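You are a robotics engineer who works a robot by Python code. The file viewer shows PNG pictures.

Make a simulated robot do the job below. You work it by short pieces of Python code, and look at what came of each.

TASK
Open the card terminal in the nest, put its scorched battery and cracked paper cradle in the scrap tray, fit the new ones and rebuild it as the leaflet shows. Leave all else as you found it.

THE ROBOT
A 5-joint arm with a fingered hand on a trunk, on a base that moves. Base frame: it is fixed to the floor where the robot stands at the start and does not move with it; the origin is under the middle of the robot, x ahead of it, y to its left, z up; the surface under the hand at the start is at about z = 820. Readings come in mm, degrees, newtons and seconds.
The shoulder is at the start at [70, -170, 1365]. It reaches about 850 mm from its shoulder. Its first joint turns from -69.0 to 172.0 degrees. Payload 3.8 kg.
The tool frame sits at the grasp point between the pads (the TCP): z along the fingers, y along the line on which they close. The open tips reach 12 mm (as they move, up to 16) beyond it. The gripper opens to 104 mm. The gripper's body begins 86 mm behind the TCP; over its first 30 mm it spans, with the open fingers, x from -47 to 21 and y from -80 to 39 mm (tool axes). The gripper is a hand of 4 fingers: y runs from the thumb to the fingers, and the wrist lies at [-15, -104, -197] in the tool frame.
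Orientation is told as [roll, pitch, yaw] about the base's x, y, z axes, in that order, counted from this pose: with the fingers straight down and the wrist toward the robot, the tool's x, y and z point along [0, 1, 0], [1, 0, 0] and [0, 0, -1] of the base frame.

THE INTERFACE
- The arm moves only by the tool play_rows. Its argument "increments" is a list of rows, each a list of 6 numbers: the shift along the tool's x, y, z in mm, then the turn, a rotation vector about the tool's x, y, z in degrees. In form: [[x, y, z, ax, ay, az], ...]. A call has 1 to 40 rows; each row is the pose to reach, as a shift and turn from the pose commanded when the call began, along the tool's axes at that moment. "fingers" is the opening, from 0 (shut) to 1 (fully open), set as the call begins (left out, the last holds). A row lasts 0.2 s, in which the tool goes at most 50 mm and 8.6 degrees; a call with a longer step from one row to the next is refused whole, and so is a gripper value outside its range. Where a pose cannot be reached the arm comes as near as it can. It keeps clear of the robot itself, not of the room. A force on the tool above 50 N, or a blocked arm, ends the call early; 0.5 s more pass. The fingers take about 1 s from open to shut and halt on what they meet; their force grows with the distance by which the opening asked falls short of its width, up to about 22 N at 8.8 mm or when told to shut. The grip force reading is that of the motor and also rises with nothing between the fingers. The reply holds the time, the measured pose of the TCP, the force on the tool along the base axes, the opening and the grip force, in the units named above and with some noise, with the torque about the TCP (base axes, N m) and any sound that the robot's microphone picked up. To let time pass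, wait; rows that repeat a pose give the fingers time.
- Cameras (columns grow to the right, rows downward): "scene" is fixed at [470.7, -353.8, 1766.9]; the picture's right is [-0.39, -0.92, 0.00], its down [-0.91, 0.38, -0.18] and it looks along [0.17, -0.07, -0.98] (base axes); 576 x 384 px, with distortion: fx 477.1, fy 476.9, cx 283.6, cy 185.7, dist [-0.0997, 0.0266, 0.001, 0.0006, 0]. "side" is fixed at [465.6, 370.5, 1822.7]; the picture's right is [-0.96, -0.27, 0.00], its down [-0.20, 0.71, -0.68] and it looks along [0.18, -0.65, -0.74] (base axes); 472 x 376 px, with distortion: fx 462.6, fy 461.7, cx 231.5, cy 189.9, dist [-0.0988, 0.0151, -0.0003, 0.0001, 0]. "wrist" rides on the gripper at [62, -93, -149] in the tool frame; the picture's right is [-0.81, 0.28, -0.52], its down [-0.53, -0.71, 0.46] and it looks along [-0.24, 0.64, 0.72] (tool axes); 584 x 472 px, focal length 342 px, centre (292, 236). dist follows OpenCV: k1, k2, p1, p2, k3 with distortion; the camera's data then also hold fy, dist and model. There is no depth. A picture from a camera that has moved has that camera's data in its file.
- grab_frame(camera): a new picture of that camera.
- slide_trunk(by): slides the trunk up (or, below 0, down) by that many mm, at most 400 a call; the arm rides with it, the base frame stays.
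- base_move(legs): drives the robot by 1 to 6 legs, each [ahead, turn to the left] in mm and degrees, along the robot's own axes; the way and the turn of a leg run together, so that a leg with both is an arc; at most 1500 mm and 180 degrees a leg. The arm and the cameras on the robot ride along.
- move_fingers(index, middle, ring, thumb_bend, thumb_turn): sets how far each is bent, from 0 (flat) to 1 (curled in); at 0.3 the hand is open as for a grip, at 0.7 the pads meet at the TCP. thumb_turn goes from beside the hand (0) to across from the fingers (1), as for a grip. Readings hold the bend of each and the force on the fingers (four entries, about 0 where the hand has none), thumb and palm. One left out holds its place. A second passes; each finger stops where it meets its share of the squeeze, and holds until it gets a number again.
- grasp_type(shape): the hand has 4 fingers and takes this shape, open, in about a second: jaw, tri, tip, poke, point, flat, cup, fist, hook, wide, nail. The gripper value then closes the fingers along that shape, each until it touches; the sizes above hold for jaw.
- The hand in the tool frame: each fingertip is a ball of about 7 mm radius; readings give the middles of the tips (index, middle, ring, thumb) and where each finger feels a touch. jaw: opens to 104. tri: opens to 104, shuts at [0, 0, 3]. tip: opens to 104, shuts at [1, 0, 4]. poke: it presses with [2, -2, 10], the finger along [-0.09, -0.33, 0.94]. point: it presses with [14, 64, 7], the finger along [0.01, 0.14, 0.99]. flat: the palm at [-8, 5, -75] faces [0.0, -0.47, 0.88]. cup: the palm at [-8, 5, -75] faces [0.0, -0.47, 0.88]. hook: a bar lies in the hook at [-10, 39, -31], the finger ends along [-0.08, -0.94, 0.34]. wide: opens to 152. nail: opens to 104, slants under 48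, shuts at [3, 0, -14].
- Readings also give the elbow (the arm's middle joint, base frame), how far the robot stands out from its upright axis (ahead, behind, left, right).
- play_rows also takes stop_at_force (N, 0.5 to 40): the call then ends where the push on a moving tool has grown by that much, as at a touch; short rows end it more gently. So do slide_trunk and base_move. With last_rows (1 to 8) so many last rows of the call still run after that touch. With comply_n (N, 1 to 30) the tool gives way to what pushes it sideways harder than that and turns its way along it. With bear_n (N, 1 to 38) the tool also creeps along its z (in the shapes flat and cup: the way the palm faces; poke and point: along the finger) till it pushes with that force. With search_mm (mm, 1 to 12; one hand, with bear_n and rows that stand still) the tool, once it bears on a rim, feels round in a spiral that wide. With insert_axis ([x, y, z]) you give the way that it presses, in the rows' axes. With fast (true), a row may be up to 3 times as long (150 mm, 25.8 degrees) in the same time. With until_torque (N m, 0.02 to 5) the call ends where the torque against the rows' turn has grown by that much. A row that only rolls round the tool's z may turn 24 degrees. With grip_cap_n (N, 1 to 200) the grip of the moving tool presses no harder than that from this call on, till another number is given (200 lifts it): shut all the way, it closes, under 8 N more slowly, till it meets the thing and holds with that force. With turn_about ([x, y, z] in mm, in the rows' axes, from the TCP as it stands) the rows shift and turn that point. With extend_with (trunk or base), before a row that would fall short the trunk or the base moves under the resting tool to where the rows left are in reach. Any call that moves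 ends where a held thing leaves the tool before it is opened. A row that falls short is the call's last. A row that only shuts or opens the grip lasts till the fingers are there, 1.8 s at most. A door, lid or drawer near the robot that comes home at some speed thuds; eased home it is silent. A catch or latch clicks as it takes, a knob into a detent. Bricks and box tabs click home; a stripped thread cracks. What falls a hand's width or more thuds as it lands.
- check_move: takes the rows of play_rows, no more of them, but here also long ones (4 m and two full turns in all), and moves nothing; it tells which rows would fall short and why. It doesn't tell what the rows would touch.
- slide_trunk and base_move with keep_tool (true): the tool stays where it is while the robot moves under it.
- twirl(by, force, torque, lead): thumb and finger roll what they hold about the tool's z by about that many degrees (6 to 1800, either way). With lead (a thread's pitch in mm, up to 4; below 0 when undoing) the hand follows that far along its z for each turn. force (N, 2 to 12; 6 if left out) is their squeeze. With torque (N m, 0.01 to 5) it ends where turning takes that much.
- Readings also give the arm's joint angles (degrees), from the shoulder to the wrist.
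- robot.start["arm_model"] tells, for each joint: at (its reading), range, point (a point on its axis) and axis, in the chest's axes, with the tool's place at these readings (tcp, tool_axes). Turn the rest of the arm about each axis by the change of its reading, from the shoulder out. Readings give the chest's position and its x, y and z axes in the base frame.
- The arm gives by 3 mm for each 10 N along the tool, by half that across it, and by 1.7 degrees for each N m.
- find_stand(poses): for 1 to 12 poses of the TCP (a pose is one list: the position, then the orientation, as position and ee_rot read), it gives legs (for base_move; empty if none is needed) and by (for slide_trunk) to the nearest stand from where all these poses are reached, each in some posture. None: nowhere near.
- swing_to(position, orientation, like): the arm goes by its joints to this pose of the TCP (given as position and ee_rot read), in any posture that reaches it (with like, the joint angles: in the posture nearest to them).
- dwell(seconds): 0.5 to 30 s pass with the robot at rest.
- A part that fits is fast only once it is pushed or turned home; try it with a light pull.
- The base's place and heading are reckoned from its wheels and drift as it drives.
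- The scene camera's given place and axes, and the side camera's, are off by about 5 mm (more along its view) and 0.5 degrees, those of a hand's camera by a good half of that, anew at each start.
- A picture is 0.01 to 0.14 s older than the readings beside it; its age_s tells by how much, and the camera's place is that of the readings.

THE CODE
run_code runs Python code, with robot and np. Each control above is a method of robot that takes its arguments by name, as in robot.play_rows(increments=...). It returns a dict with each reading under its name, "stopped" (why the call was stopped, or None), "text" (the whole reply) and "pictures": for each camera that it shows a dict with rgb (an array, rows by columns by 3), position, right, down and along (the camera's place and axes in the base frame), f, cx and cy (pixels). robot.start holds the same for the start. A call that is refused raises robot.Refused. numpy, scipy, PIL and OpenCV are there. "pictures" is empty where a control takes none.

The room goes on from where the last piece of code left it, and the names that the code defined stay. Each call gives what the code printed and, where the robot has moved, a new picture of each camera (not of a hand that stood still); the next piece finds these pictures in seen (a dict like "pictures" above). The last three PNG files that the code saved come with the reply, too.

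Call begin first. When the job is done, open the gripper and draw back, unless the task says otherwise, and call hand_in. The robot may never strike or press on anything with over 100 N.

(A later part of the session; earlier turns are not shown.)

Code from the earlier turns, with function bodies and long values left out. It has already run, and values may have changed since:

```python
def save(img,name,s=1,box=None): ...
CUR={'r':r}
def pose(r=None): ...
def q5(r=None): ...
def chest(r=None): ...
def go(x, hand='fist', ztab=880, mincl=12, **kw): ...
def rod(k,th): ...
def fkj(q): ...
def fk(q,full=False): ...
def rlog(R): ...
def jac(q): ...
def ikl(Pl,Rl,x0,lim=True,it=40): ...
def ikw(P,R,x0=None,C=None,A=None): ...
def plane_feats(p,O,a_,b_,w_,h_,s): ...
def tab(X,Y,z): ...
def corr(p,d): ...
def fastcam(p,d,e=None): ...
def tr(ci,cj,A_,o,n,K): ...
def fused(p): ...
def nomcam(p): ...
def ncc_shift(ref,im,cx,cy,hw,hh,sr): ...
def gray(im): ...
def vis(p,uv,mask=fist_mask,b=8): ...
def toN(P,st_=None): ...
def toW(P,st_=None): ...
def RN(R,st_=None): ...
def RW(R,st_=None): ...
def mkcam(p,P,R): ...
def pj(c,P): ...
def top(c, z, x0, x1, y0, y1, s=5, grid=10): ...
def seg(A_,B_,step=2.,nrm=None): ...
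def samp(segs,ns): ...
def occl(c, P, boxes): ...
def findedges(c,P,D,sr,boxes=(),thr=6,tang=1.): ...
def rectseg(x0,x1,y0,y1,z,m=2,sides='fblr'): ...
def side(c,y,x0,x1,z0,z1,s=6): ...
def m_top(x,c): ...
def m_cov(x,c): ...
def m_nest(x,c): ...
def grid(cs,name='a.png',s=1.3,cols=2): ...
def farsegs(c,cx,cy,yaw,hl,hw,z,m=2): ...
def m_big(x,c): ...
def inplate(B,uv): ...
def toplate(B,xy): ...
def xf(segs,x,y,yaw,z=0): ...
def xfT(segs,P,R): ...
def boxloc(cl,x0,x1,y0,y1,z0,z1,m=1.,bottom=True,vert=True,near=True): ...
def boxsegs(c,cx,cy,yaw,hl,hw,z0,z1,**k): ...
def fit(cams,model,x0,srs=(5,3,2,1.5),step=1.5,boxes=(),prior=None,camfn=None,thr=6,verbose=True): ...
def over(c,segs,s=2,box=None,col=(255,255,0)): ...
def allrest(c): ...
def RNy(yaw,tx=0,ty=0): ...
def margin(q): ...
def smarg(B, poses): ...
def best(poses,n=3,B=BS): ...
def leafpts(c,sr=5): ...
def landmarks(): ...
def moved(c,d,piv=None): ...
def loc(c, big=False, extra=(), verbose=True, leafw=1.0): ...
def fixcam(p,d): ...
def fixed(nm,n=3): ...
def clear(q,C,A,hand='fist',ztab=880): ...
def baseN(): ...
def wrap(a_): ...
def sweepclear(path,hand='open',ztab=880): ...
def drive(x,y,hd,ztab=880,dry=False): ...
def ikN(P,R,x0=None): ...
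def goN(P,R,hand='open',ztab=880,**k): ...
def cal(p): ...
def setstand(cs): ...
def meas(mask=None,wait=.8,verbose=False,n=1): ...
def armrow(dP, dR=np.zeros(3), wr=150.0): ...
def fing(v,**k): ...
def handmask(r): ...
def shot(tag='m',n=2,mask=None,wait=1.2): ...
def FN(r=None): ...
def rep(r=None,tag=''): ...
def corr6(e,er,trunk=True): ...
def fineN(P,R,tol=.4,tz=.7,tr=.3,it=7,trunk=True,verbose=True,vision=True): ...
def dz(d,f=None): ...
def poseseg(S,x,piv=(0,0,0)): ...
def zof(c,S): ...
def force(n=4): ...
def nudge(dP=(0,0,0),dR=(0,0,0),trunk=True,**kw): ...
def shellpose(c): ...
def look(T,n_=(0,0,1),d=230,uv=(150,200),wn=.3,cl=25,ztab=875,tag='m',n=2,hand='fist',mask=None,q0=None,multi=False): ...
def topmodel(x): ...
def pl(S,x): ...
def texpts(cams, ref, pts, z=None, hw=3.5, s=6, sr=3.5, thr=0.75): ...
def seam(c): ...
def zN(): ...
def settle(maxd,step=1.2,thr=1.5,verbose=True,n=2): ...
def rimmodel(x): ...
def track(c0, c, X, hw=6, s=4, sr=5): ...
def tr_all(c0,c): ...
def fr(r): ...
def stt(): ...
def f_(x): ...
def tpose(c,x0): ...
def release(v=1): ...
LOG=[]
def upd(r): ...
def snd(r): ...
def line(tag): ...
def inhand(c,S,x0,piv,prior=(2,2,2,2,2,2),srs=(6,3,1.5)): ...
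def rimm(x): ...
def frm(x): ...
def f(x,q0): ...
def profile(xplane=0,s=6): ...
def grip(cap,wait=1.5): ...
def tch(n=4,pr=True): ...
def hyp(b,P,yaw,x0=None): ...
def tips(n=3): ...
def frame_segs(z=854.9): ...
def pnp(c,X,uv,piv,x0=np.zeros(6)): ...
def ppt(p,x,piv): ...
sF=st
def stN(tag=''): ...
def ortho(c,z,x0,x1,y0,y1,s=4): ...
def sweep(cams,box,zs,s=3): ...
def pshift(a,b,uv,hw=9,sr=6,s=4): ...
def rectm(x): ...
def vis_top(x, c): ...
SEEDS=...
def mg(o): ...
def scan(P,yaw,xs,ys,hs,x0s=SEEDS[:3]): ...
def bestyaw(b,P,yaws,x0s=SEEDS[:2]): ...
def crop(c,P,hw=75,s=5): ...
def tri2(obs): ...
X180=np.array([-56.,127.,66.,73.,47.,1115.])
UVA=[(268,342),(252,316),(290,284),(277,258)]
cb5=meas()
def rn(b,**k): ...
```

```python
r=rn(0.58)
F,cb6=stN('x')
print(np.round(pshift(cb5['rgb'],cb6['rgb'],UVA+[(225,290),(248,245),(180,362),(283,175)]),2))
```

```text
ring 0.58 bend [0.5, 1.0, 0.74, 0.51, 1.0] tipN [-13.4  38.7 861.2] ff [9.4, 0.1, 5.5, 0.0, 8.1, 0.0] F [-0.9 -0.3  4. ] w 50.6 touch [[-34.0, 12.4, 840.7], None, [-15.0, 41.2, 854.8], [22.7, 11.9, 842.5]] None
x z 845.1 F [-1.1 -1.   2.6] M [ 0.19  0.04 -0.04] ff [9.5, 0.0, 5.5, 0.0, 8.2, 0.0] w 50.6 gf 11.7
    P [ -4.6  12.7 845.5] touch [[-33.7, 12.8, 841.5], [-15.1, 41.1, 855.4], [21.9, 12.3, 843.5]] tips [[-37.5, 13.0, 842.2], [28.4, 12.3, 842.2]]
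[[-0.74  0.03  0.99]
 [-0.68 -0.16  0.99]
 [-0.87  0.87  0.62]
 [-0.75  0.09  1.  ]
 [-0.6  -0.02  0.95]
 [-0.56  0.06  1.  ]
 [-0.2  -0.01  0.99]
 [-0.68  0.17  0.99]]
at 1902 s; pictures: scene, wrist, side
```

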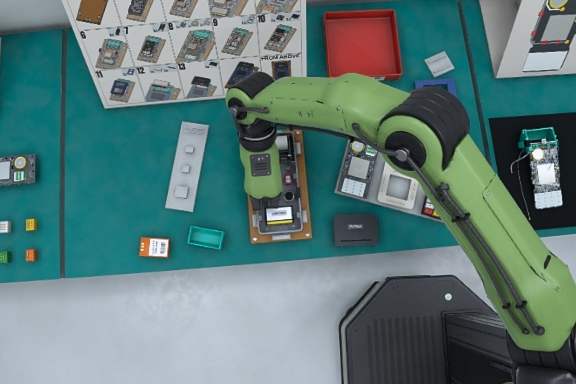

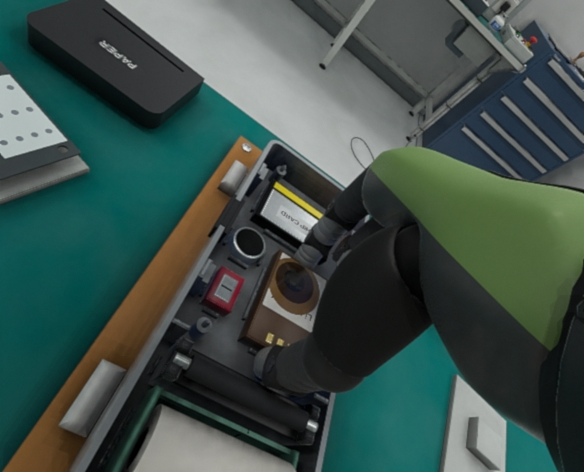

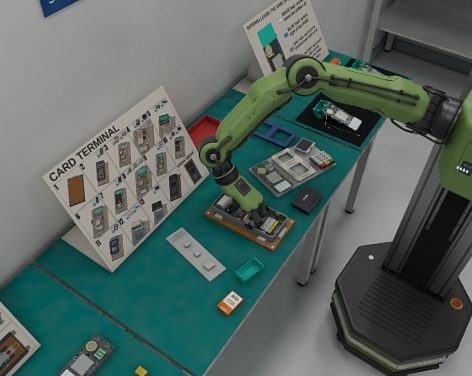

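```python
UVS=UVA[:2]+[UVA[3]]+[(225,290),(248,245),(180,362),(283,175)]
for i in range(3):
    n0=len(LOG)
    dz(1.2); F,cb7=stN('up')
    print(np.round(pshift(cb5['rgb'],cb7['rgb'],UVS)[:,:2],1).tolist())
    if len(LOG)>n0 or F[2]<-1.2: break
grid([cb5,cb7],'a.png',1.5)
```

```text
up z 845.7 F [-1.  -1.2  1. ] M [ 0.12  0.   -0.04] ff [9.6, 0.0, 4.3, 0.0, 8.0, 0.0] w 50.6 gf 11.3
    P [ -4.6  12.7 845.8] touch [[-33.3, 13.6, 841.0], [-16.5, 41.2, 855.3], [22.6, 13.1, 843.0]] tips [[-37.5, 12.9, 842.5], [28.4, 12.2, 842.5]]
[[-0.7, 0.1], [-0.8, -0.1], [-0.8, 0.2], [-0.4, -0.1], [-0.5, -0.0], [0.2, -0.1], [-0.6, 0.2]]
up z 846.8 F [-0.7 -1.4 -0.3] M [ 0.1   0.04 -0.02] ff [9.8, 0.0, 3.8, 0.1, 7.8, 0.0] w 50.5 gf 10.6
    P [ -4.7  12.7 846.8] touch [[-33.9, 12.6, 843.2], [-19.4, 39.6, 855.4], [22.0, 12.0, 843.7]] tips [[-37.6, 13.0, 843.7], [28.3, 12.3, 843.5]]
[[-0.2, -0.2], [-0.0, -0.6], [-0.0, -0.1], [0.8, -0.9], [0.9, -0.7], [3.2, -0.2], [0.5, -0.6]]
up z 847.8 F [-1.1 -1.  -1.2] M [ 0.05 -0.02 -0.02] ff [9.8, 0.0, 2.5, 0.0, 7.7, 0.0] w 50.5 gf 9.8
    P [ -4.4  12.9 847.3] touch [[-33.8, 13.5, 843.6], [-19.9, 39.4, 855.5], [22.6, 12.7, 843.7]] tips [[-37.3, 13.1, 844.2], [28.6, 12.5, 844.0]]
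[[-0.3, -0.2], [-0.1, -1.0], [-0.0, -0.3], [1.0, -1.2], [1.4, -0.6], [3.7, -0.5], [0.7, -0.8]]
at 1911 s; pictures: scene, wrist, side, a.png
```

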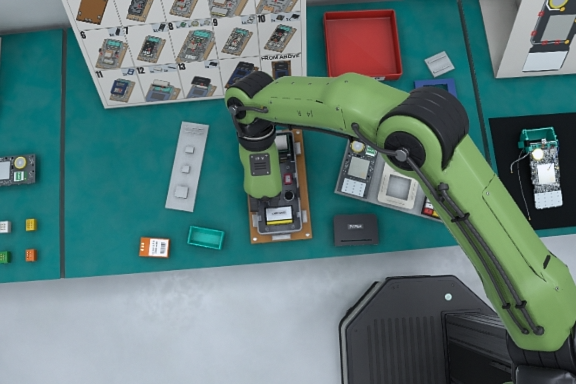

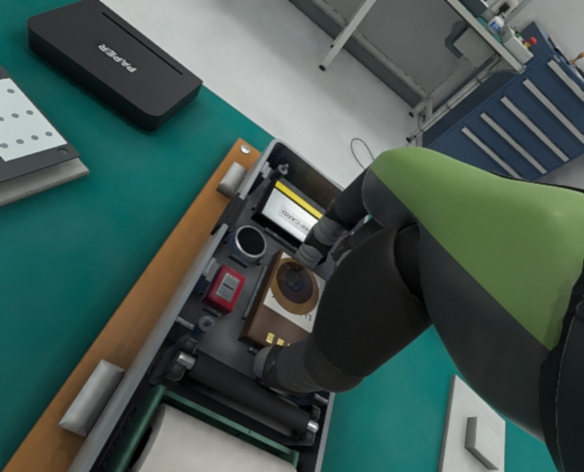

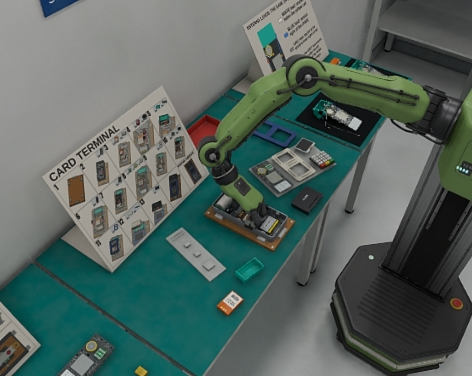

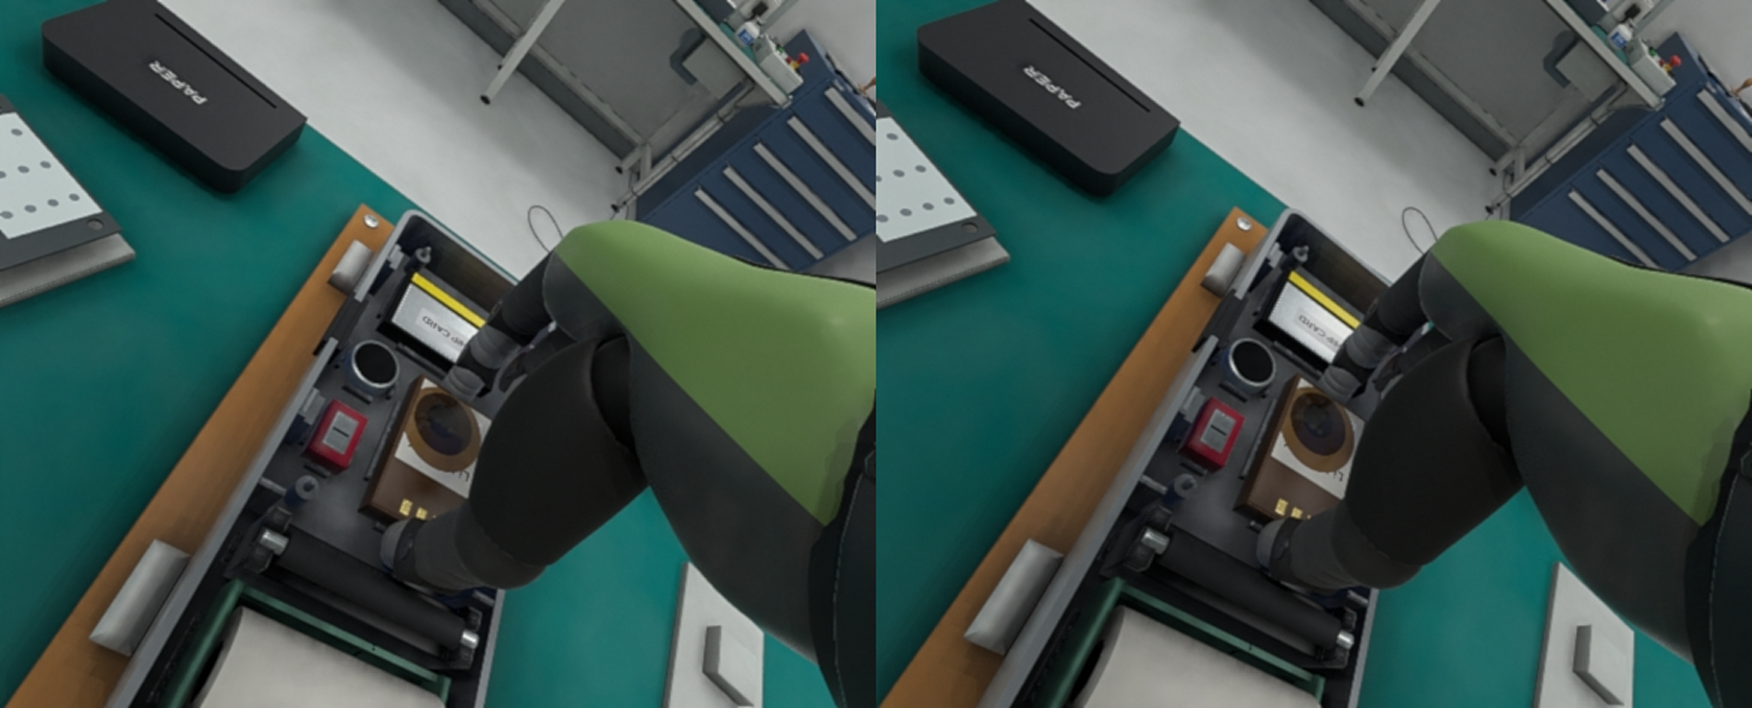

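```python
for i in range(3):
    dz(-1.1); F=sF('dn')
    if F[2]>2.5: break
r=upd(robot.play_rows(increments=[[0,0,0,0,0,0]]*3,grip_cap_n=16))
F,cb7=stN('cap16'); print(CUR['r']['bend'])
print(np.round(pshift(cb5['rgb'],cb7['rgb'],UVS)[:,:2],1).tolist())
```

```text
dn z 847.7 F [-1.5 -1.3 -0.2] M [0.1  0.01 0.  ] ff [9.7, 0.1, 3.4, 0.1, 7.8, 0.0] w 50.5 gf 10.6
dn z 847.3 F [-0.7 -1.3  2.3] M [ 0.15  0.06 -0.01] ff [9.4, 0.0, 5.1, 0.0, 8.4, 0.0] w 50.5 gf 11.6
dn z 846.4 F [-0.5 -0.7  2.6] M [ 0.13  0.09 -0.06] ff [9.7, 0.0, 5.9, 0.0, 8.0, 0.0] w 50.6 gf 12.2
cap16 z 846.9 F [-0.6  0.1  4.5] M [ 0.2   0.16 -0.04] ff [9.3, 0.0, 7.8, 0.0, 8.0, 0.0] w 50.6 gf 12.5
    P [ -4.5  12.9 846.6] touch [[-33.3, 13.1, 842.5], [-25.7, 41.1, 856.3], [22.1, 12.3, 843.8]] tips [[-37.4, 13.2, 843.4], [28.5, 12.5, 843.2]]
[0.5, 1.0, 0.69, 0.51, 1.0]
[[-1.0, -0.1], [-0.9, -0.4], [-1.0, -0.1], [-0.4, -0.7], [0.1, -0.3], [1.4, -0.4], [-0.6, -0.4]]
at 1919 s; pictures: scene, wrist, side
```

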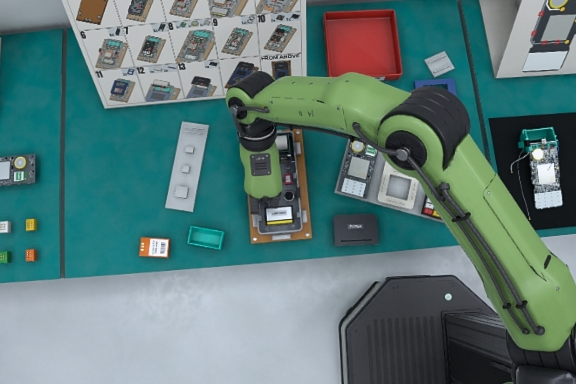

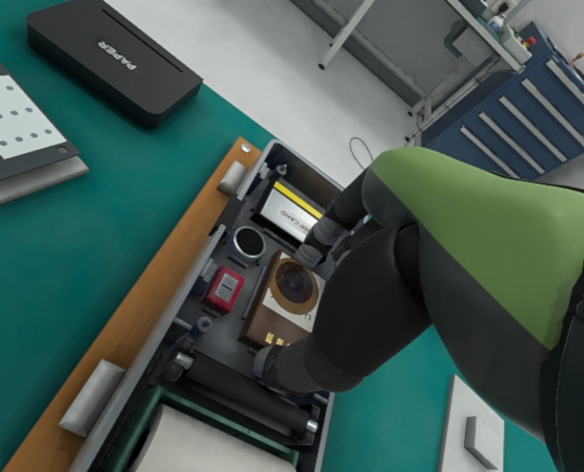

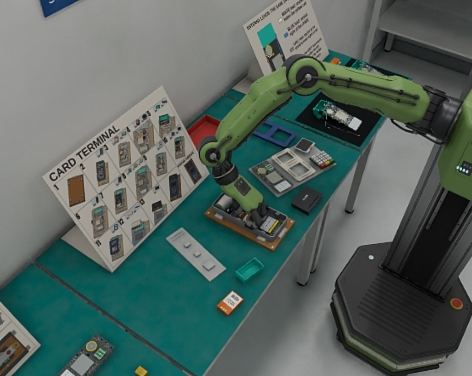

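```python
r=fing(0,grip_cap_n=9); r=upd(robot.dwell(seconds=1.5))
F,c=stN('back')
r=fing(0,grip_cap_n=2.5); r=upd(robot.dwell(seconds=1))
F,c=stN('light')
for i in range(3):
    if c['P'][2]<845.0 or F[2]>4: break
    dz(-1.1); F,c=stN('dn')
grip(16)
F,cb8=stN('g16')
print(np.round(pshift(cb5['rgb'],cb8['rgb'],UVS)[:,:2],1).tolist())
```

```text
back z 846.3 F [-0.2 -0.9  1.3] M [-0.02  0.02  0.  ] ff [9.8, 0.0, 0.0, 0.0, 9.5, 0.0] w 50.0 gf 9.5
    P [ -4.5  12.6 845.1] touch [[-33.4, 11.9, 840.9], [22.0, 12.8, 841.5]] tips [[-37.4, 12.8, 841.9], [28.3, 11.3, 842.0]]
light z 846.4 F [ 0.  -1.2  2.4] M [-0.    0.02 -0.03] ff [3.4, 0.1, 0.1, 0.0, 3.2, 0.1] w 52.1 gf 2.7
    P [ -4.5  12.7 845.2] touch [[-33.5, 12.5, 840.8], [22.8, 12.5, 841.8]] tips [[-38.2, 12.4, 840.8], [28.5, 12.5, 842.9]]
dn z 846.2 F [-0.4  0.8  2.2] M [ 0.   -0.02 -0.01] ff [4.2, 0.0, 0.0, 0.0, 3.3, 0.0] w 52.0 gf 2.7
    P [ -4.5  12.6 845.1] touch [[-35.7, 12.7, 838.9], [23.7, 12.7, 841.2]] tips [[-38.1, 12.3, 840.7], [28.5, 12.4, 842.8]]
dn z 846.2 F [-0.1 -1.   5.8] M [-0.02 -0.06  0.  ] ff [5.0, 0.0, 0.1, 0.1, 5.3, 0.1] w 52.1 gf 2.4
    P [ -4.3  13.  845.1] touch [[-36.7, 12.2, 839.3], [27.0, 10.5, 837.8]] tips [[-38.0, 12.7, 840.7], [28.7, 12.9, 842.8]]
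grip w 49.1 15.6 [18.1, 0.0, 0.1, 0.0, 18.6, 0.0] tips [[0.3, 33.2, 4.3], [-9.0, -3.1, -58.0], [-24.9, -4.1, -65.1], [0.8, -31.8, 2.9]] touch [[1.1, 29.9, 5.9], None, None, [0.6, -28.1, 3.8]] F [-0.03  0.09  5.8 ]
g16 z 845.9 F [-0.8 -1.3  5.6] M [-0.04 -0.05  0.02] ff [18.3, 0.0, 0.0, 0.1, 18.5, 0.1] w 49.1 gf 16.1
    P [ -4.6  12.8 844.9] touch [[-32.5, 12.1, 840.2], [23.6, 12.7, 841.5]] tips [[-37.8, 12.6, 840.5], [27.2, 11.9, 842.0]]
[[-0.3, -0.8], [-0.2, -0.9], [-0.1, -0.7], [-0.2, -0.9], [-0.1, -0.6], [-0.3, -1.3], [-0.0, -0.4]]
at 1937 s; pictures: scene, wrist, side
```

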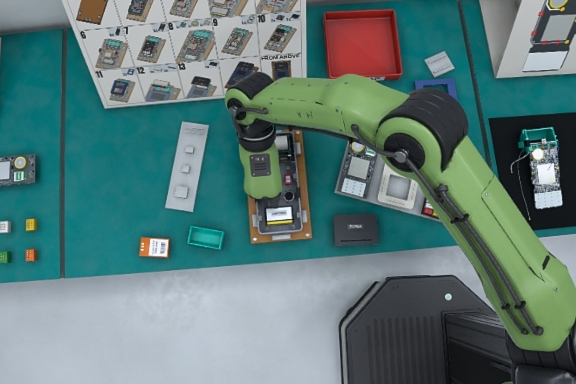

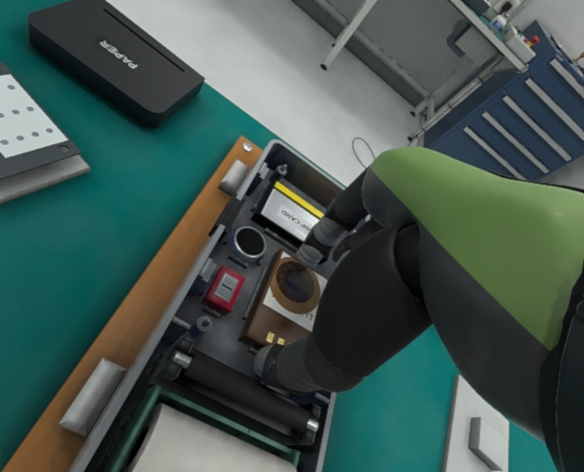

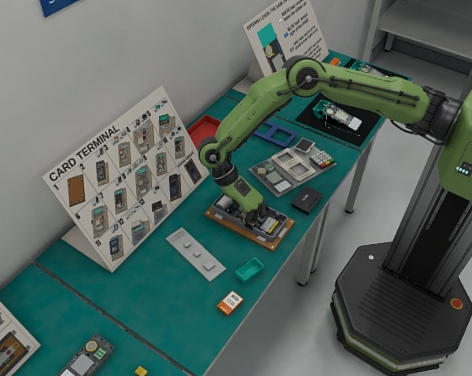

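```python
dz(1.2); F=sF('up')
for i in range(5):
    r=nudge((0,-1.0,0),trunk=False); F=sF('side',3)
    if F[1]>4: break
F,cb8=stN('side')
cb5=cb8
for i in range(9):
    r=rn(0.55)
    if r['finger forces'][2]>0.3: break
```

```text
up z 846.0 F [-0.7 -1.2  4.3] M [-0.01 -0.05  0.06] ff [17.4, 0.0, 0.1, 0.0, 18.1, 0.0] w 49.0 gf 15.8
side z 846.0 F [-0.5 -0.4  4.6] M [-0.01 -0.08  0.01] ff [17.0, 0.0, 0.0, 0.0, 18.7, 0.0] w 49.0 gf 15.9
side z 844.2 F [-0.4  0.7  2.2] M [ 0.02 -0.15  0.02] ff [16.6, 0.0, 0.0, 0.1, 19.0, 0.0] w 48.8 gf 15.7
side z 844.7 F [-0.4  1.5  3.7] M [ 0.   -0.18 -0.01] ff [17.0, 0.1, 0.0, 0.0, 19.9, 0.0] w 48.8 gf 16.4
side z 844.7 F [-0.7  2.5  3.8] M [-0.02 -0.21 -0.04] ff [16.5, 0.0, 0.0, 0.0, 19.1, 0.0] w 48.8 gf 16.0
side z 845.3 F [0.2 3.8 4.2] M [ 0.   -0.18 -0.03] ff [16.1, 0.0, 0.0, 0.1, 19.3, 0.0] w 48.7 gf 16.3
side z 845.3 F [0.3 3.  3.6] M [ 0.02 -0.21 -0.01] ff [16.2, 0.1, 0.1, 0.0, 19.2, 0.1] w 48.6 gf 16.4
    P [ -3.9  10.6 844.9] touch [[-34.2, 11.1, 841.2], [23.8, 10.8, 839.7]] tips [[-36.7, 12.6, 841.6], [27.2, 11.8, 841.9]]
ring 0.55 bend [0.5, 1.0, 0.91, 0.52, 1.0] tipN [  1.1  38.  894.5] ff [14.6, 0.0, 0.1, 0.0, 17.3, 0.0] F [-1.6  4.5  2.8] w 50.0 touch [[-32.7, 11.5, 841.1], None, None, [25.4, 10.1, 838.9]] None
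ring 0.55 bend [0.5, 1.0, 0.83, 0.52, 1.0] tipN [ -3.6  38.  880.5] ff [14.7, 0.0, 0.0, 0.0, 17.4, 0.0] F [-2.   5.   3.2] w 50.0 touch [[-32.6, 11.4, 841.3], None, None, [25.2, 10.8, 839.7]] None
ring 0.55 bend [0.5, 1.0, 0.76, 0.52, 1.0] tipN [-12.5  36.7 868. ] ff [14.7, 0.0, 0.0, 0.0, 17.2, 0.0] F [-1.6  4.1  3.1] w 50.0 touch [[-32.7, 11.5, 841.3], None, None, [24.5, 10.2, 839.8]] None
  NOTE {'heard': 'pop'}
ring 0.55 bend [0.5, 1.0, 0.73, 0.52, 1.0] tipN [-14.5  37.6 860.7] ff [14.2, 0.0, 4.6, 0.0, 12.8, 0.0] F [-2.2  4.8  4.4] w 50.4 touch [[-32.7, 11.4, 840.8], None, [-15.2, 41.8, 855.2], [22.7, 11.3, 842.3]] None
at 1957 s; pictures: scene, wrist, side
```

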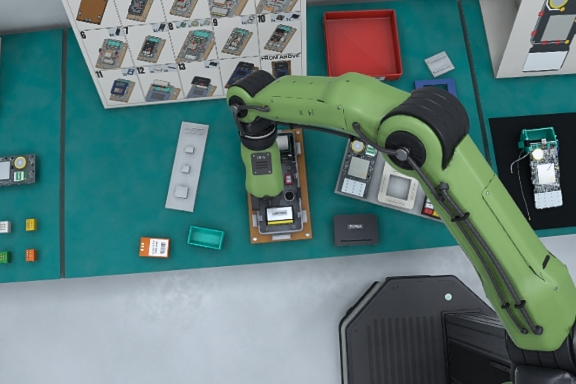

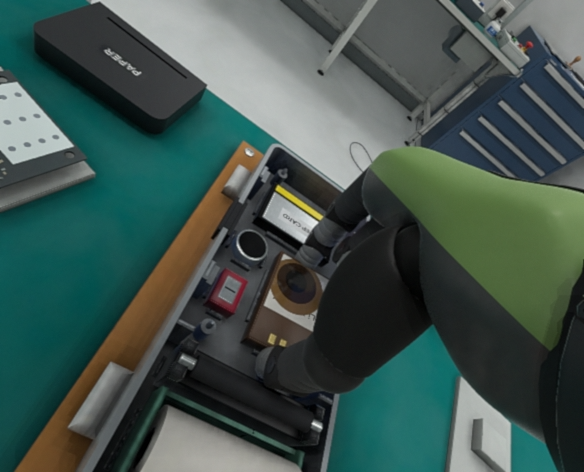

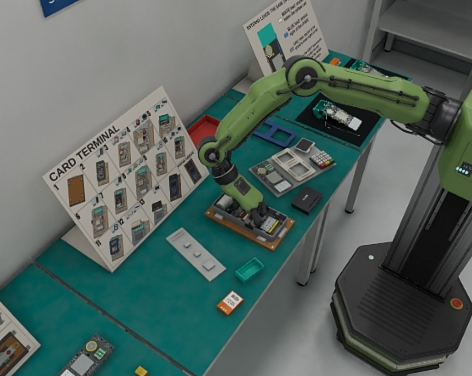

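```python
F,cb9=stN('pop')
UVS=[(268,342),(252,316),(277,262),(228,292),(251,247),(186,362),(285,177)]
for i in range(3):
    n0=len(LOG)
    dz(1.3); F,cb7=stN('up')
    print(np.round(pshift(cb9['rgb'],cb7['rgb'],UVS)[:,:2],1).tolist())
    if len(LOG)>n0 or F[2]<-1.5: break
grid([cb9,cb7],'a.png',1.5)
```

```text
pop z 845.7 F [-0.9  4.4  6.1] M [ 0.22  0.07 -0.04] ff [13.7, 0.1, 5.4, 0.1, 12.4, 0.1] w 50.4 gf 16.1
    P [ -4.8   9.1 846.5] touch [[-32.4, 10.5, 843.4], [-19.7, 38.8, 855.5], [22.8, 9.8, 843.4]] tips [[-36.5, 9.8, 842.9], [28.0, 10.3, 843.4]]
up z 847.8 F [-2.4  3.1  4.6] M [0.15 0.06 0.02] ff [13.7, 0.1, 4.9, 0.0, 11.8, 0.0] w 50.4 gf 15.2
    P [ -5.2   9.3 847.5] touch [[-32.2, 10.5, 844.0], [-14.5, 39.5, 856.3], [23.9, 10.3, 843.5]] tips [[-37.1, 10.1, 844.4], [28.4, 10.9, 844.8]]
[[-1.5, 1.1], [-1.5, 1.3], [-1.4, 1.0], [-1.2, 1.5], [-1.3, 1.3], [-1.7, 1.8], [-0.9, 1.3]]
up z 848.7 F [-1.3  2.7  4.9] M [ 0.22  0.12 -0.04] ff [14.9, 0.0, 5.9, 0.1, 11.1, 0.0] w 50.4 gf 15.5
    P [ -4.9   9.  848.7] touch [[-32.2, 10.5, 845.0], [-14.5, 40.0, 855.8], [24.3, 8.8, 844.4]] tips [[-35.8, 9.0, 845.2], [28.9, 9.3, 844.7]]
[[-2.2, 0.9], [-2.0, 1.6], [-2.1, 0.9], [-1.5, 2.1], [-1.8, 2.0], [-1.3, 1.7], [-1.5, 2.4]]
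up z 850.0 F [-3.5  3.1  4.8] M [0.17 0.08 0.04] ff [14.2, 0.0, 5.2, 0.0, 11.1, 0.0] w 50.4 gf 15.3
    P [ -5.2   8.3 849.8] touch [[-32.1, 9.7, 846.6], [-16.0, 37.9, 856.0], [23.4, 8.5, 847.2]] tips [[-36.9, 9.7, 846.4], [28.9, 9.3, 846.5]]
[[-2.2, 1.7], [-2.2, 3.3], [-2.2, 1.9], [-1.4, 4.0], [-1.0, 4.5], [-1.1, 3.6], [-1.5, 4.2]]
at 1969 s; pictures: scene, wrist, side, a.png
```

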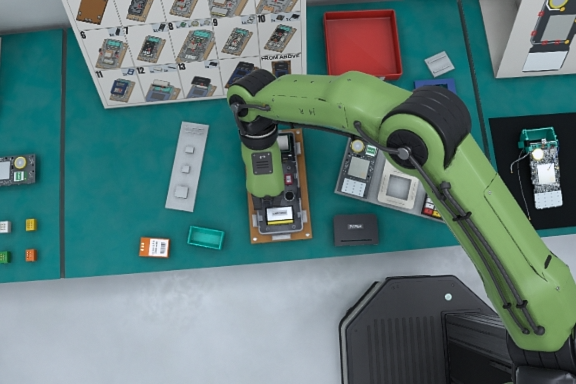

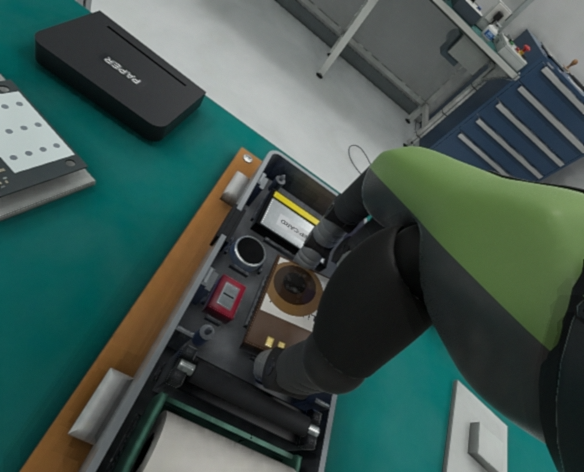

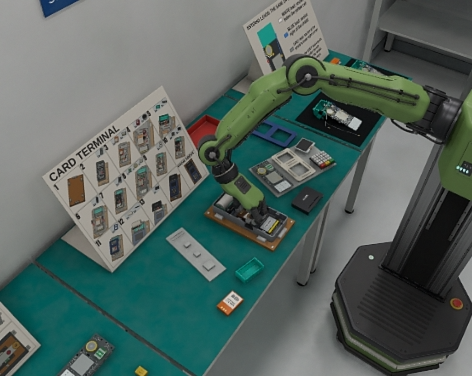

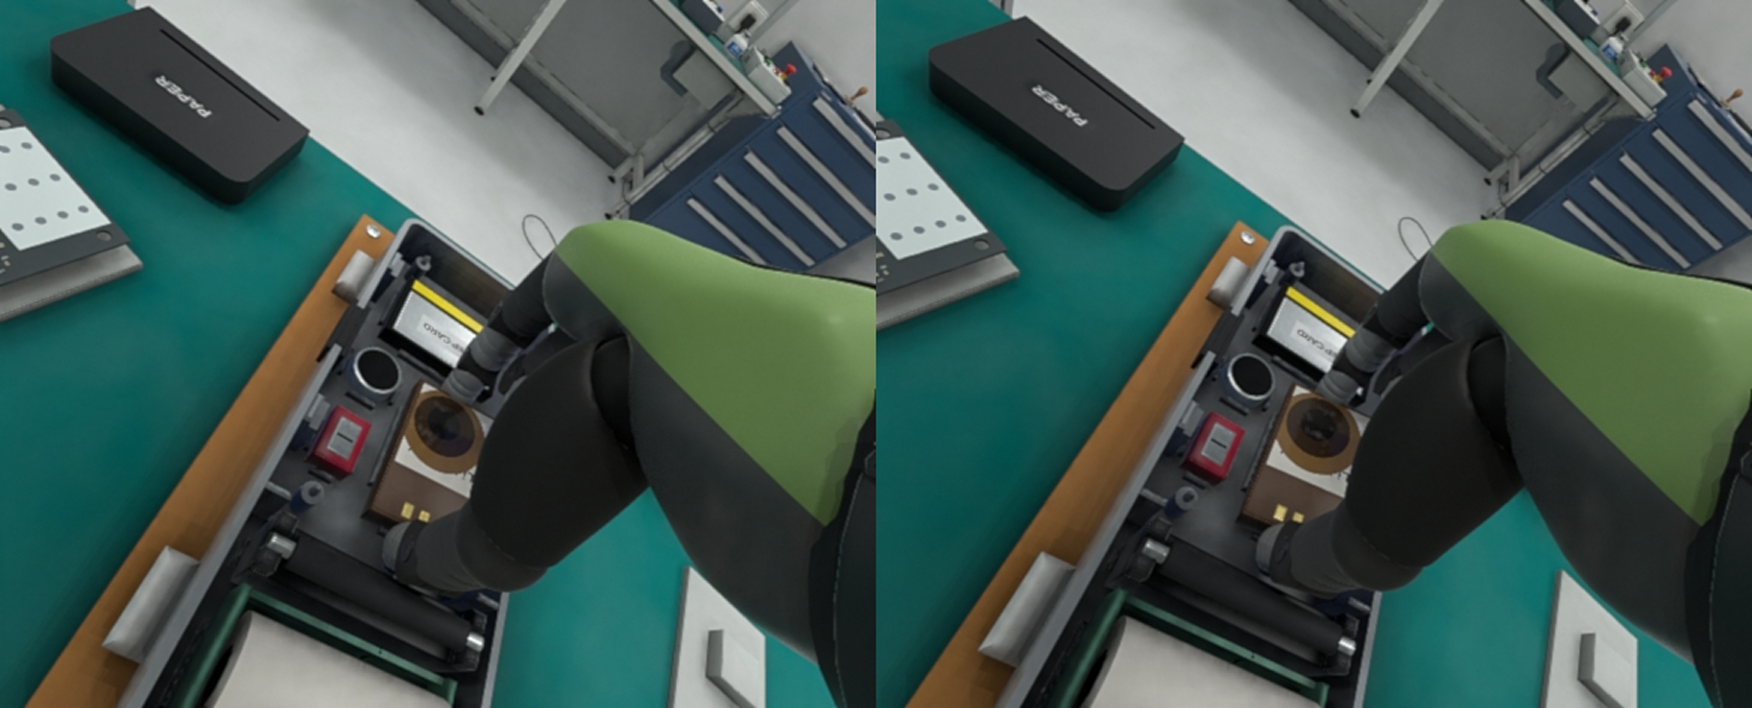

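```python
r=rn(0.9)
F,c=stN('ringoff')
for i in range(4):
    dz(2.5 if i<2 else 8); F=sF('up')
    if F[2]<-1.5: break
F,cb7=stN('up')
```

```text
ring 0.9 bend [0.5, 1.0, 0.75, 0.51, 1.0] tipN [ -7.7  37.4 861.3] ff [10.5, 0.0, 0.0, 0.0, 9.7, 0.0] F [-1.   3.7  1.6] w 50.7 touch [[-31.8, 10.8, 840.7], None, None, [24.1, 11.6, 841.9]] None
ringoff z 847.6 F [-1.1  3.4  1.1] M [ 0.04  0.01 -0.  ] ff [10.5, 0.0, 0.0, 0.0, 9.6, 0.1] w 50.7 gf 9.6
    P [ -4.1   8.8 848.4] touch [[-32.2, 8.6, 844.7], [24.1, 10.2, 844.8]] tips [[-37.6, 9.0, 845.0], [28.6, 9.4, 844.7]]
up z 850.0 F [ 0.3  2.9 -0.1] M [ 0.04 -0.   -0.  ] ff [10.2, 0.0, 0.0, 0.0, 9.9, 0.1] w 50.7 gf 10.2
up z 852.3 F [0.1 0.1 0.2] M [ 0.02 -0.02 -0.  ] ff [9.6, 0.0, 0.0, 0.0, 9.5, 0.1] w 50.9 gf 9.8
up z 860.2 F [ 0.4 -0.  -1. ] M [-0.   -0.01  0.  ] ff [9.6, 0.0, 0.1, 0.1, 9.7, 0.0] w 50.9 gf 9.5
up z 869.2 F [ 0.2  0.6 -0.8] M [-0.02 -0.01  0.01] ff [9.6, 0.1, 0.0, 0.0, 9.7, 0.1] w 50.9 gf 9.4
up z 869.1 F [-0.4  0.1 -0.6] M [-0.02 -0.01 -0.01] ff [9.7, 0.0, 0.0, 0.0, 9.6, 0.0] w 50.9 gf 9.2
    P [ -3.8   7.5 868.7] touch [[-31.8, 7.9, 865.9], [24.3, 6.2, 865.0]] tips [[-37.3, 7.7, 865.3], [28.8, 6.4, 865.0]]
at 1982 s; pictures: scene, wrist, side
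```

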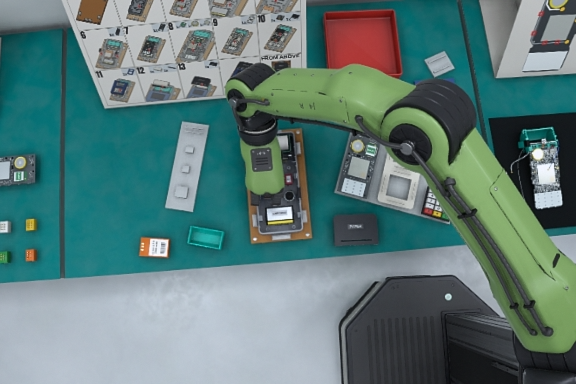

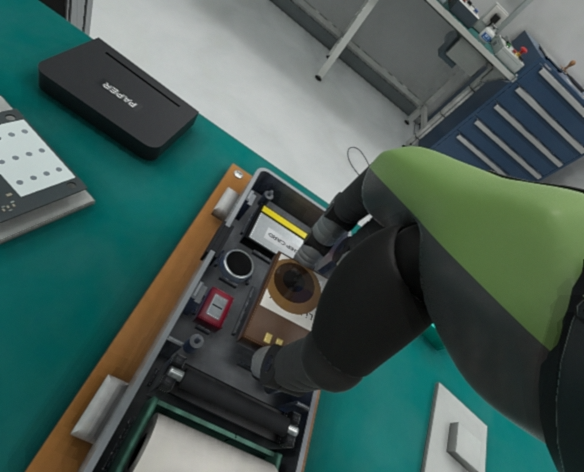

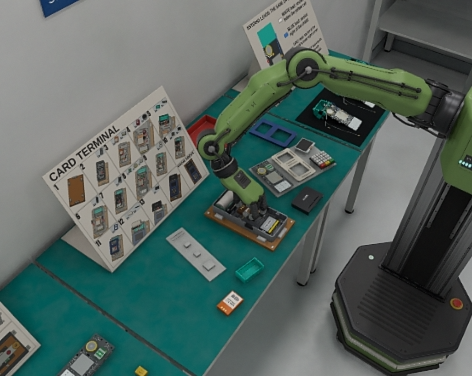

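```python
r=fing(0,grip_cap_n=9); dz(70); F=sF('up')
b=baseN(); print(b, chest()[0])
for P in [(300,-200,835),(290,-200,835),(280,-200,835),(240,-200,835),(235,-200,845)]:
    for yw in (70,80,90,100,110):
        o=hyp(b,P,yw,np.array(SEEDS[0],float))
        print(P,yw,None if o is None else (np.round(o,0).tolist(),round(mg(o),1)))
```

```text
up z 939.0 F [ 0.1  0.2 -0.2] M [-0.03 -0.   -0.01] ff [9.4, 0.0, 0.1, 0.0, 9.4, 0.0] w 50.0 gf 8.5
[-470.34 -418.62   87.36] [  44.2 -655.8 1194.3]
(300, -200, 835) 70 ([-54.0, 86.0, 40.0, 39.0, 100.0, 1210.0], np.float64(12.5))
(300, -200, 835) 80 ([-53.0, 88.0, 34.0, 52.0, 94.0, 1175.0], np.float64(12.9))
(300, -200, 835) 90 ([-53.0, 91.0, 24.0, 67.0, 89.0, 1120.0], np.float64(13.0))
(300, -200, 835) 100 None
(300, -200, 835) 110 None
(290, -200, 835) 70 ([-53.0, 85.0, 43.0, 36.0, 99.0, 1226.0], np.float64(12.7))
(290, -200, 835) 80 ([-53.0, 86.0, 37.0, 48.0, 92.0, 1196.0], np.float64(13.0))
(290, -200, 835) 90 ([-53.0, 89.0, 30.0, 62.0, 87.0, 1153.0], np.float64(12.9))
(290, -200, 835) 100 ([-53.0, 94.0, 17.0, 81.0, 84.0, 1073.0], np.float64(9.2))
(290, -200, 835) 110 None
(280, -200, 835) 70 ([-53.0, 84.0, 46.0, 33.0, 98.0, 1240.0], np.float64(12.9))
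(280, -200, 835) 80 ([-53.0, 85.0, 41.0, 45.0, 91.0, 1214.0], np.float64(13.1))
(280, -200, 835) 90 ([-53.0, 88.0, 34.0, 57.0, 86.0, 1178.0], np.float64(12.9))
(280, -200, 835) 100 ([-54.0, 91.0, 26.0, 72.0, 81.0, 1126.0], np.float64(12.5))
(280, -200, 835) 110 None
(240, -200, 835) 70 ([-52.0, 80.0, 56.0, 23.0, 93.0, 1286.0], np.float64(13.6))
(240, -200, 835) 80 ([-53.0, 81.0, 52.0, 34.0, 87.0, 1268.0], np.float64(13.5))
(240, -200, 835) 90 ([-53.0, 83.0, 47.0, 44.0, 81.0, 1245.0], np.float64(12.8))
(240, -200, 835) 100 ([-54.0, 86.0, 42.0, 55.0, 76.0, 1217.0], np.float64(11.8))
(240, -200, 835) 110 ([-55.0, 89.0, 37.0, 67.0, 70.0, 1182.0], np.float64(10.6))
(235, -200, 845) 70 ([-52.0, 79.0, 57.0, 22.0, 93.0, 1301.0], np.float64(13.7))
(235, -200, 845) 80 ([-52.0, 81.0, 53.0, 33.0, 86.0, 1284.0], np.float64(13.5))
(235, -200, 845) 90 ([-53.0, 83.0, 49.0, 43.0, 81.0, 1262.0], np.float64(12.8))
(235, -200, 845) 100 ([-54.0, 85.0, 44.0, 54.0, 75.0, 1234.0], np.float64(11.7))
(235, -200, 845) 110 ([-56.0, 88.0, 39.0, 65.0, 70.0, 1202.0], np.float64(10.4))
at 1985 s; pictures: scene, wrist, side
```

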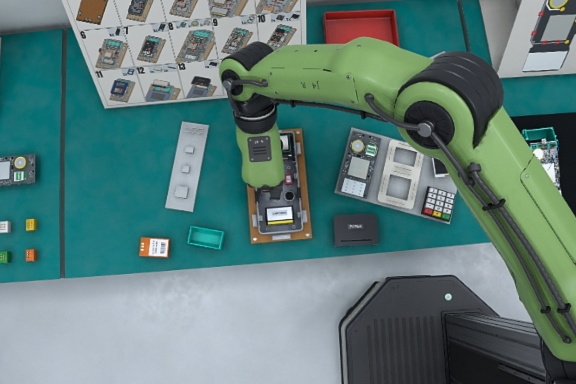

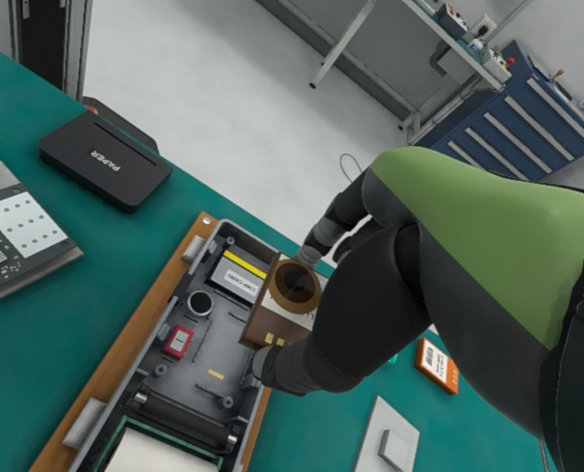

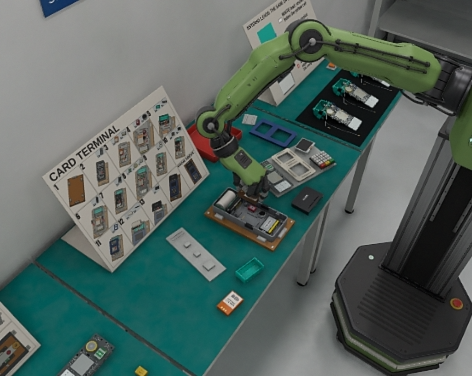

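```python
print(np.round(q5(),0))
x1=ikN((0,-60,960),RNy(130),X180); x2=ikN((100,-150,960),RNy(85),np.array(SEEDS[0],float)); x3=ikN((292,-200,930),RNy(80),np.array(SEEDS[0],float))
print(x1,x2,x3)
for x in (x1,x2,x3):
    r=go(x,hand='open',ztab=880,mm=18,deg=4); print(r['stopped'],r['width'],r['finger forces'],np.round(toN(pose()[0]),1))
    if r['stopped']: break
c=shot(); 
save(top(c,855,180,370,-290,-110,4,20),'a.png')
```

```text
[-55. 128.  66.  75.  48.]
[ -55.39  102.34   88.92   25.74   67.19 1369.03] [ -52.72   78.27   82.2     6.35   80.15 1451.28] [ -52.96   86.66   36.58   48.99   92.54 1287.3 ]
None 50.1 [9.4, 0.0, 0.0, 0.1, 9.4, 0.0] [  1.  -60.6 959.5]
None 50.1 [9.2, 0.0, 0.0, 0.0, 9.2, 0.1] [ 101.8 -152.   960.8]
None 50.1 [9.3, 0.0, 0.0, 0.0, 9.3, 0.1] [ 293.5 -199.4  929. ]
at 2003 s; pictures: scene, wrist, side, a.png
```

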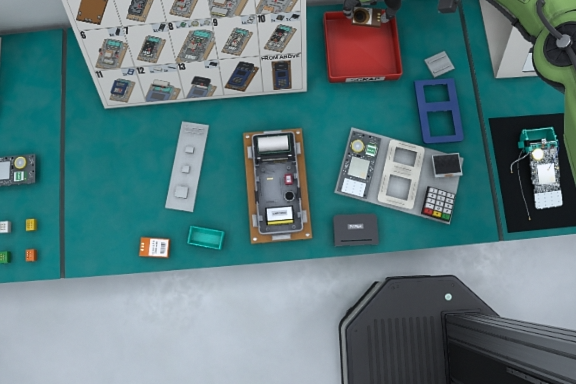

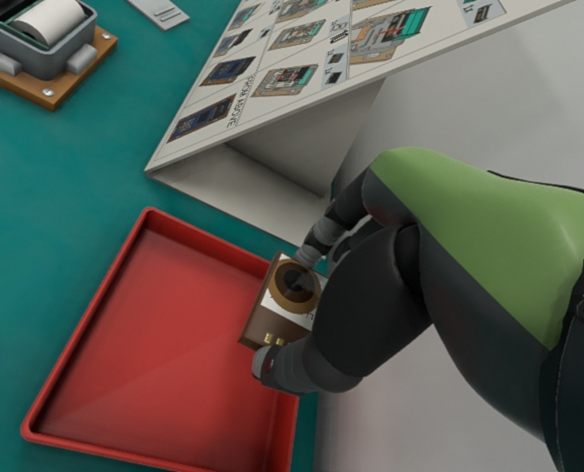

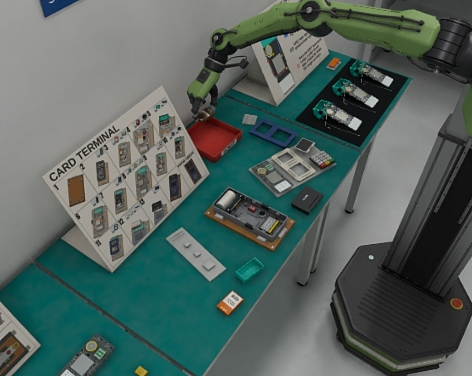

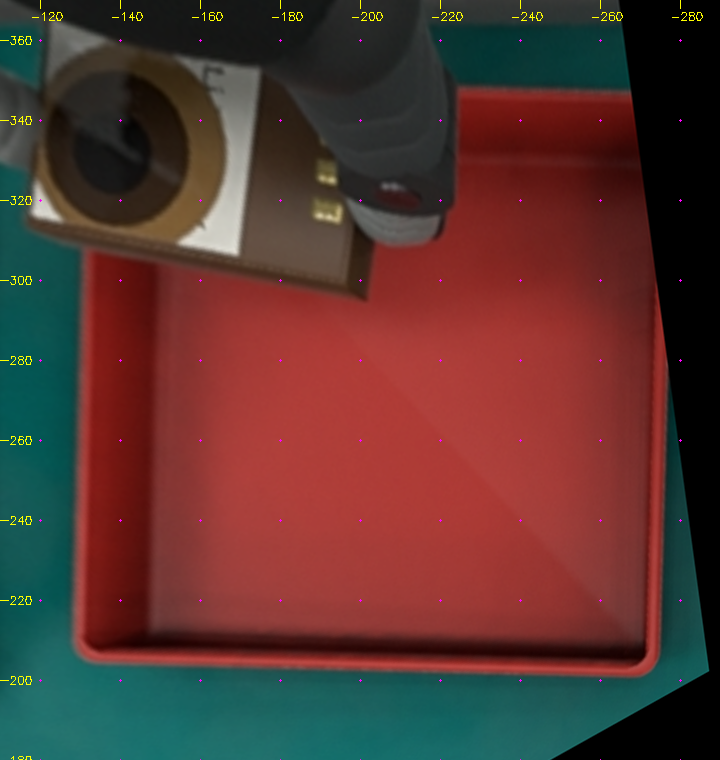

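```python
dz(-75); F=sF('dn')
r=dz(-10,f=2.0); F=sF('dn')
F=settle(14,1.5,1.0)
F=sF('down')
```

```text
dn z 852.3 F [-0.7  0.1  0.2] M [ 0.01 -0.02  0.02] ff [9.2, 0.1, 0.1, 0.1, 9.3, 0.0] w 50.1 gf 8.9
dn z 842.6 F [ 0.1  0.8 -1. ] M [0.02 0.01 0.02] ff [9.3, 0.0, 0.0, 0.1, 9.3, 0.0] w 50.1 gf 8.7
settle 842.0:-1.5 839.1:-0.4 837.9:-0.7 837.8:0.0 836.1:1.9 F [ 0.16 -0.16  1.95 -0.04  0.05  0.01]
down z 836.1 F [ 0.3 -0.2  1.7] M [-0.07  0.03  0.02] ff [9.5, 0.0, 0.0, 0.0, 10.2, 0.0] w 50.4 gf 8.7
at 2012 s; pictures: scene, wrist, side
```

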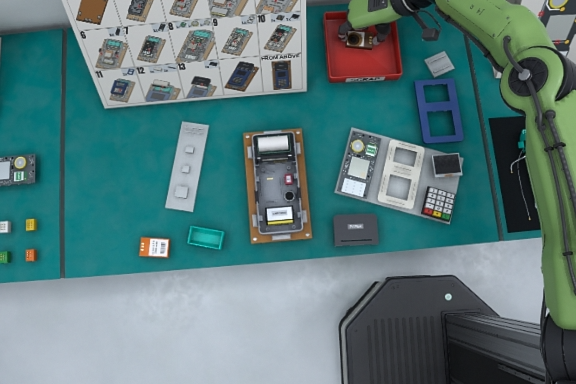

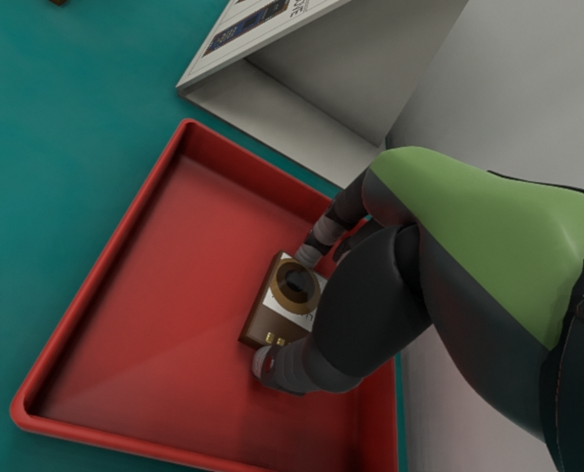

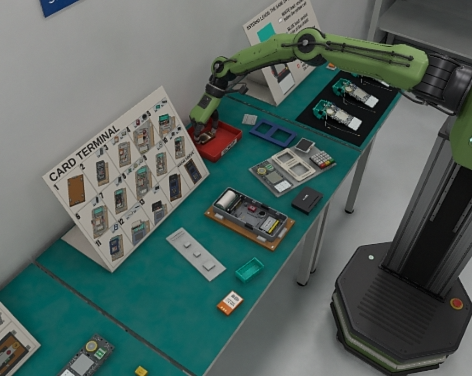

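```python
release(0.64); dz(20); F=sF('up'); dz(90)
upd(robot.grasp_type(shape='fist'))
x2=ikN((100,-150,980),RNy(85),np.array(SEEDS[0],float)); go(x2,hand='fist')
```

```text
released w 67.0 [0.0, 0.0, 0.0, 0.1, 0.0, 0.0] []
up z 856.1 F [ 0.3 -0.   0.2] M [-0.01  0.02  0.01] ff [0.0, 0.0, 0.0, 0.0, 0.0, 0.1] w 66.6 gf 0.1
at 2025 s; pictures: scene, wrist, side
```

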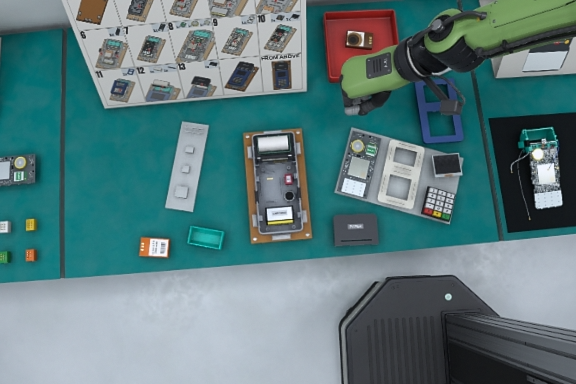

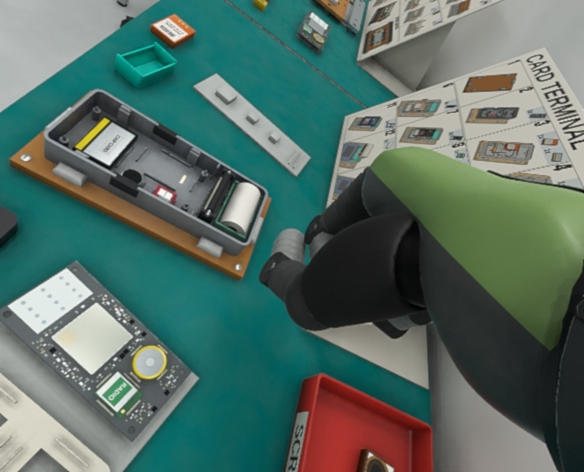

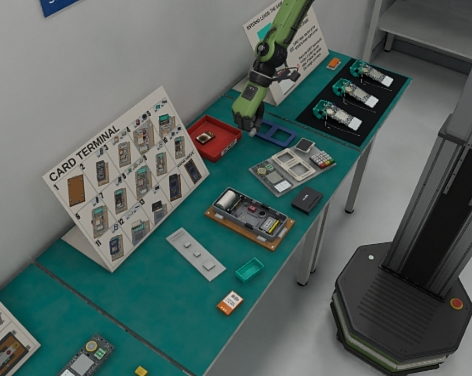

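```python
IV2=[]
for T,n_,d in [((70,0,850),(0,-0.1,1),150),((0,5,840),(0,-0.1,1),160),((72,0,850),(0,-0.7,1),150),((70,0,850),(-0.5,-0.1,1),150)]:
    try:
        c=look(T,n_,d,uv=(190,190),ztab=872); c=loc(c); IV2.append(c)
    except Exception as e: print('fail',T,n_,e)
grid(IV2,'a.png',1.5)
```

```text
look [ -44.94   93.29   93.83  -25.28   71.9  1275.39] [ -5.7  -16.58  24.5   15.05  13.2   10.2 ] [23.3, 'table']
loc [ 0.16  0.48  0.26  0.02  0.02 -0.01] edges 122 mad 0.10 leaf 30 mad 0.06 sd [0.23 0.1  0.14]
look [ -50.83  107.93   94.48   -8.44   70.76 1266.38] [-2.74 -8.67 18.68  5.99 14.98  6.73] [23.6, 'table']
loc [ 0.62  0.29  0.18 -0.   -0.01 -0.  ] edges 111 mad 0.20 leaf 19 mad 0.07 sd [0.21 0.1  0.17]
look [ -48.55  102.97   90.06  -11.11   57.23 1262.61] [-11.15 -14.83  22.08   5.13   1.11   2.62] [22.9, 'table']
loc [ 0.63 -0.1  -0.89 -0.02  0.03  0.01] edges 184 mad 0.23 leaf 25 mad 0.18 sd [0.23 0.11 0.18]
look [ -49.8   105.7    90.12  -11.4    57.06 1257.57] [ -8.75 -10.31  25.95  -2.71  18.9    4.48] [21.1, 'table']
loc [ 1.03  0.08  0.2  -0.01  0.01  0.01] edges 176 mad 0.18 leaf 27 mad 0.07 sd [0.2  0.1  0.13]
at 2043 s; pictures: scene, wrist, side, a.png
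```

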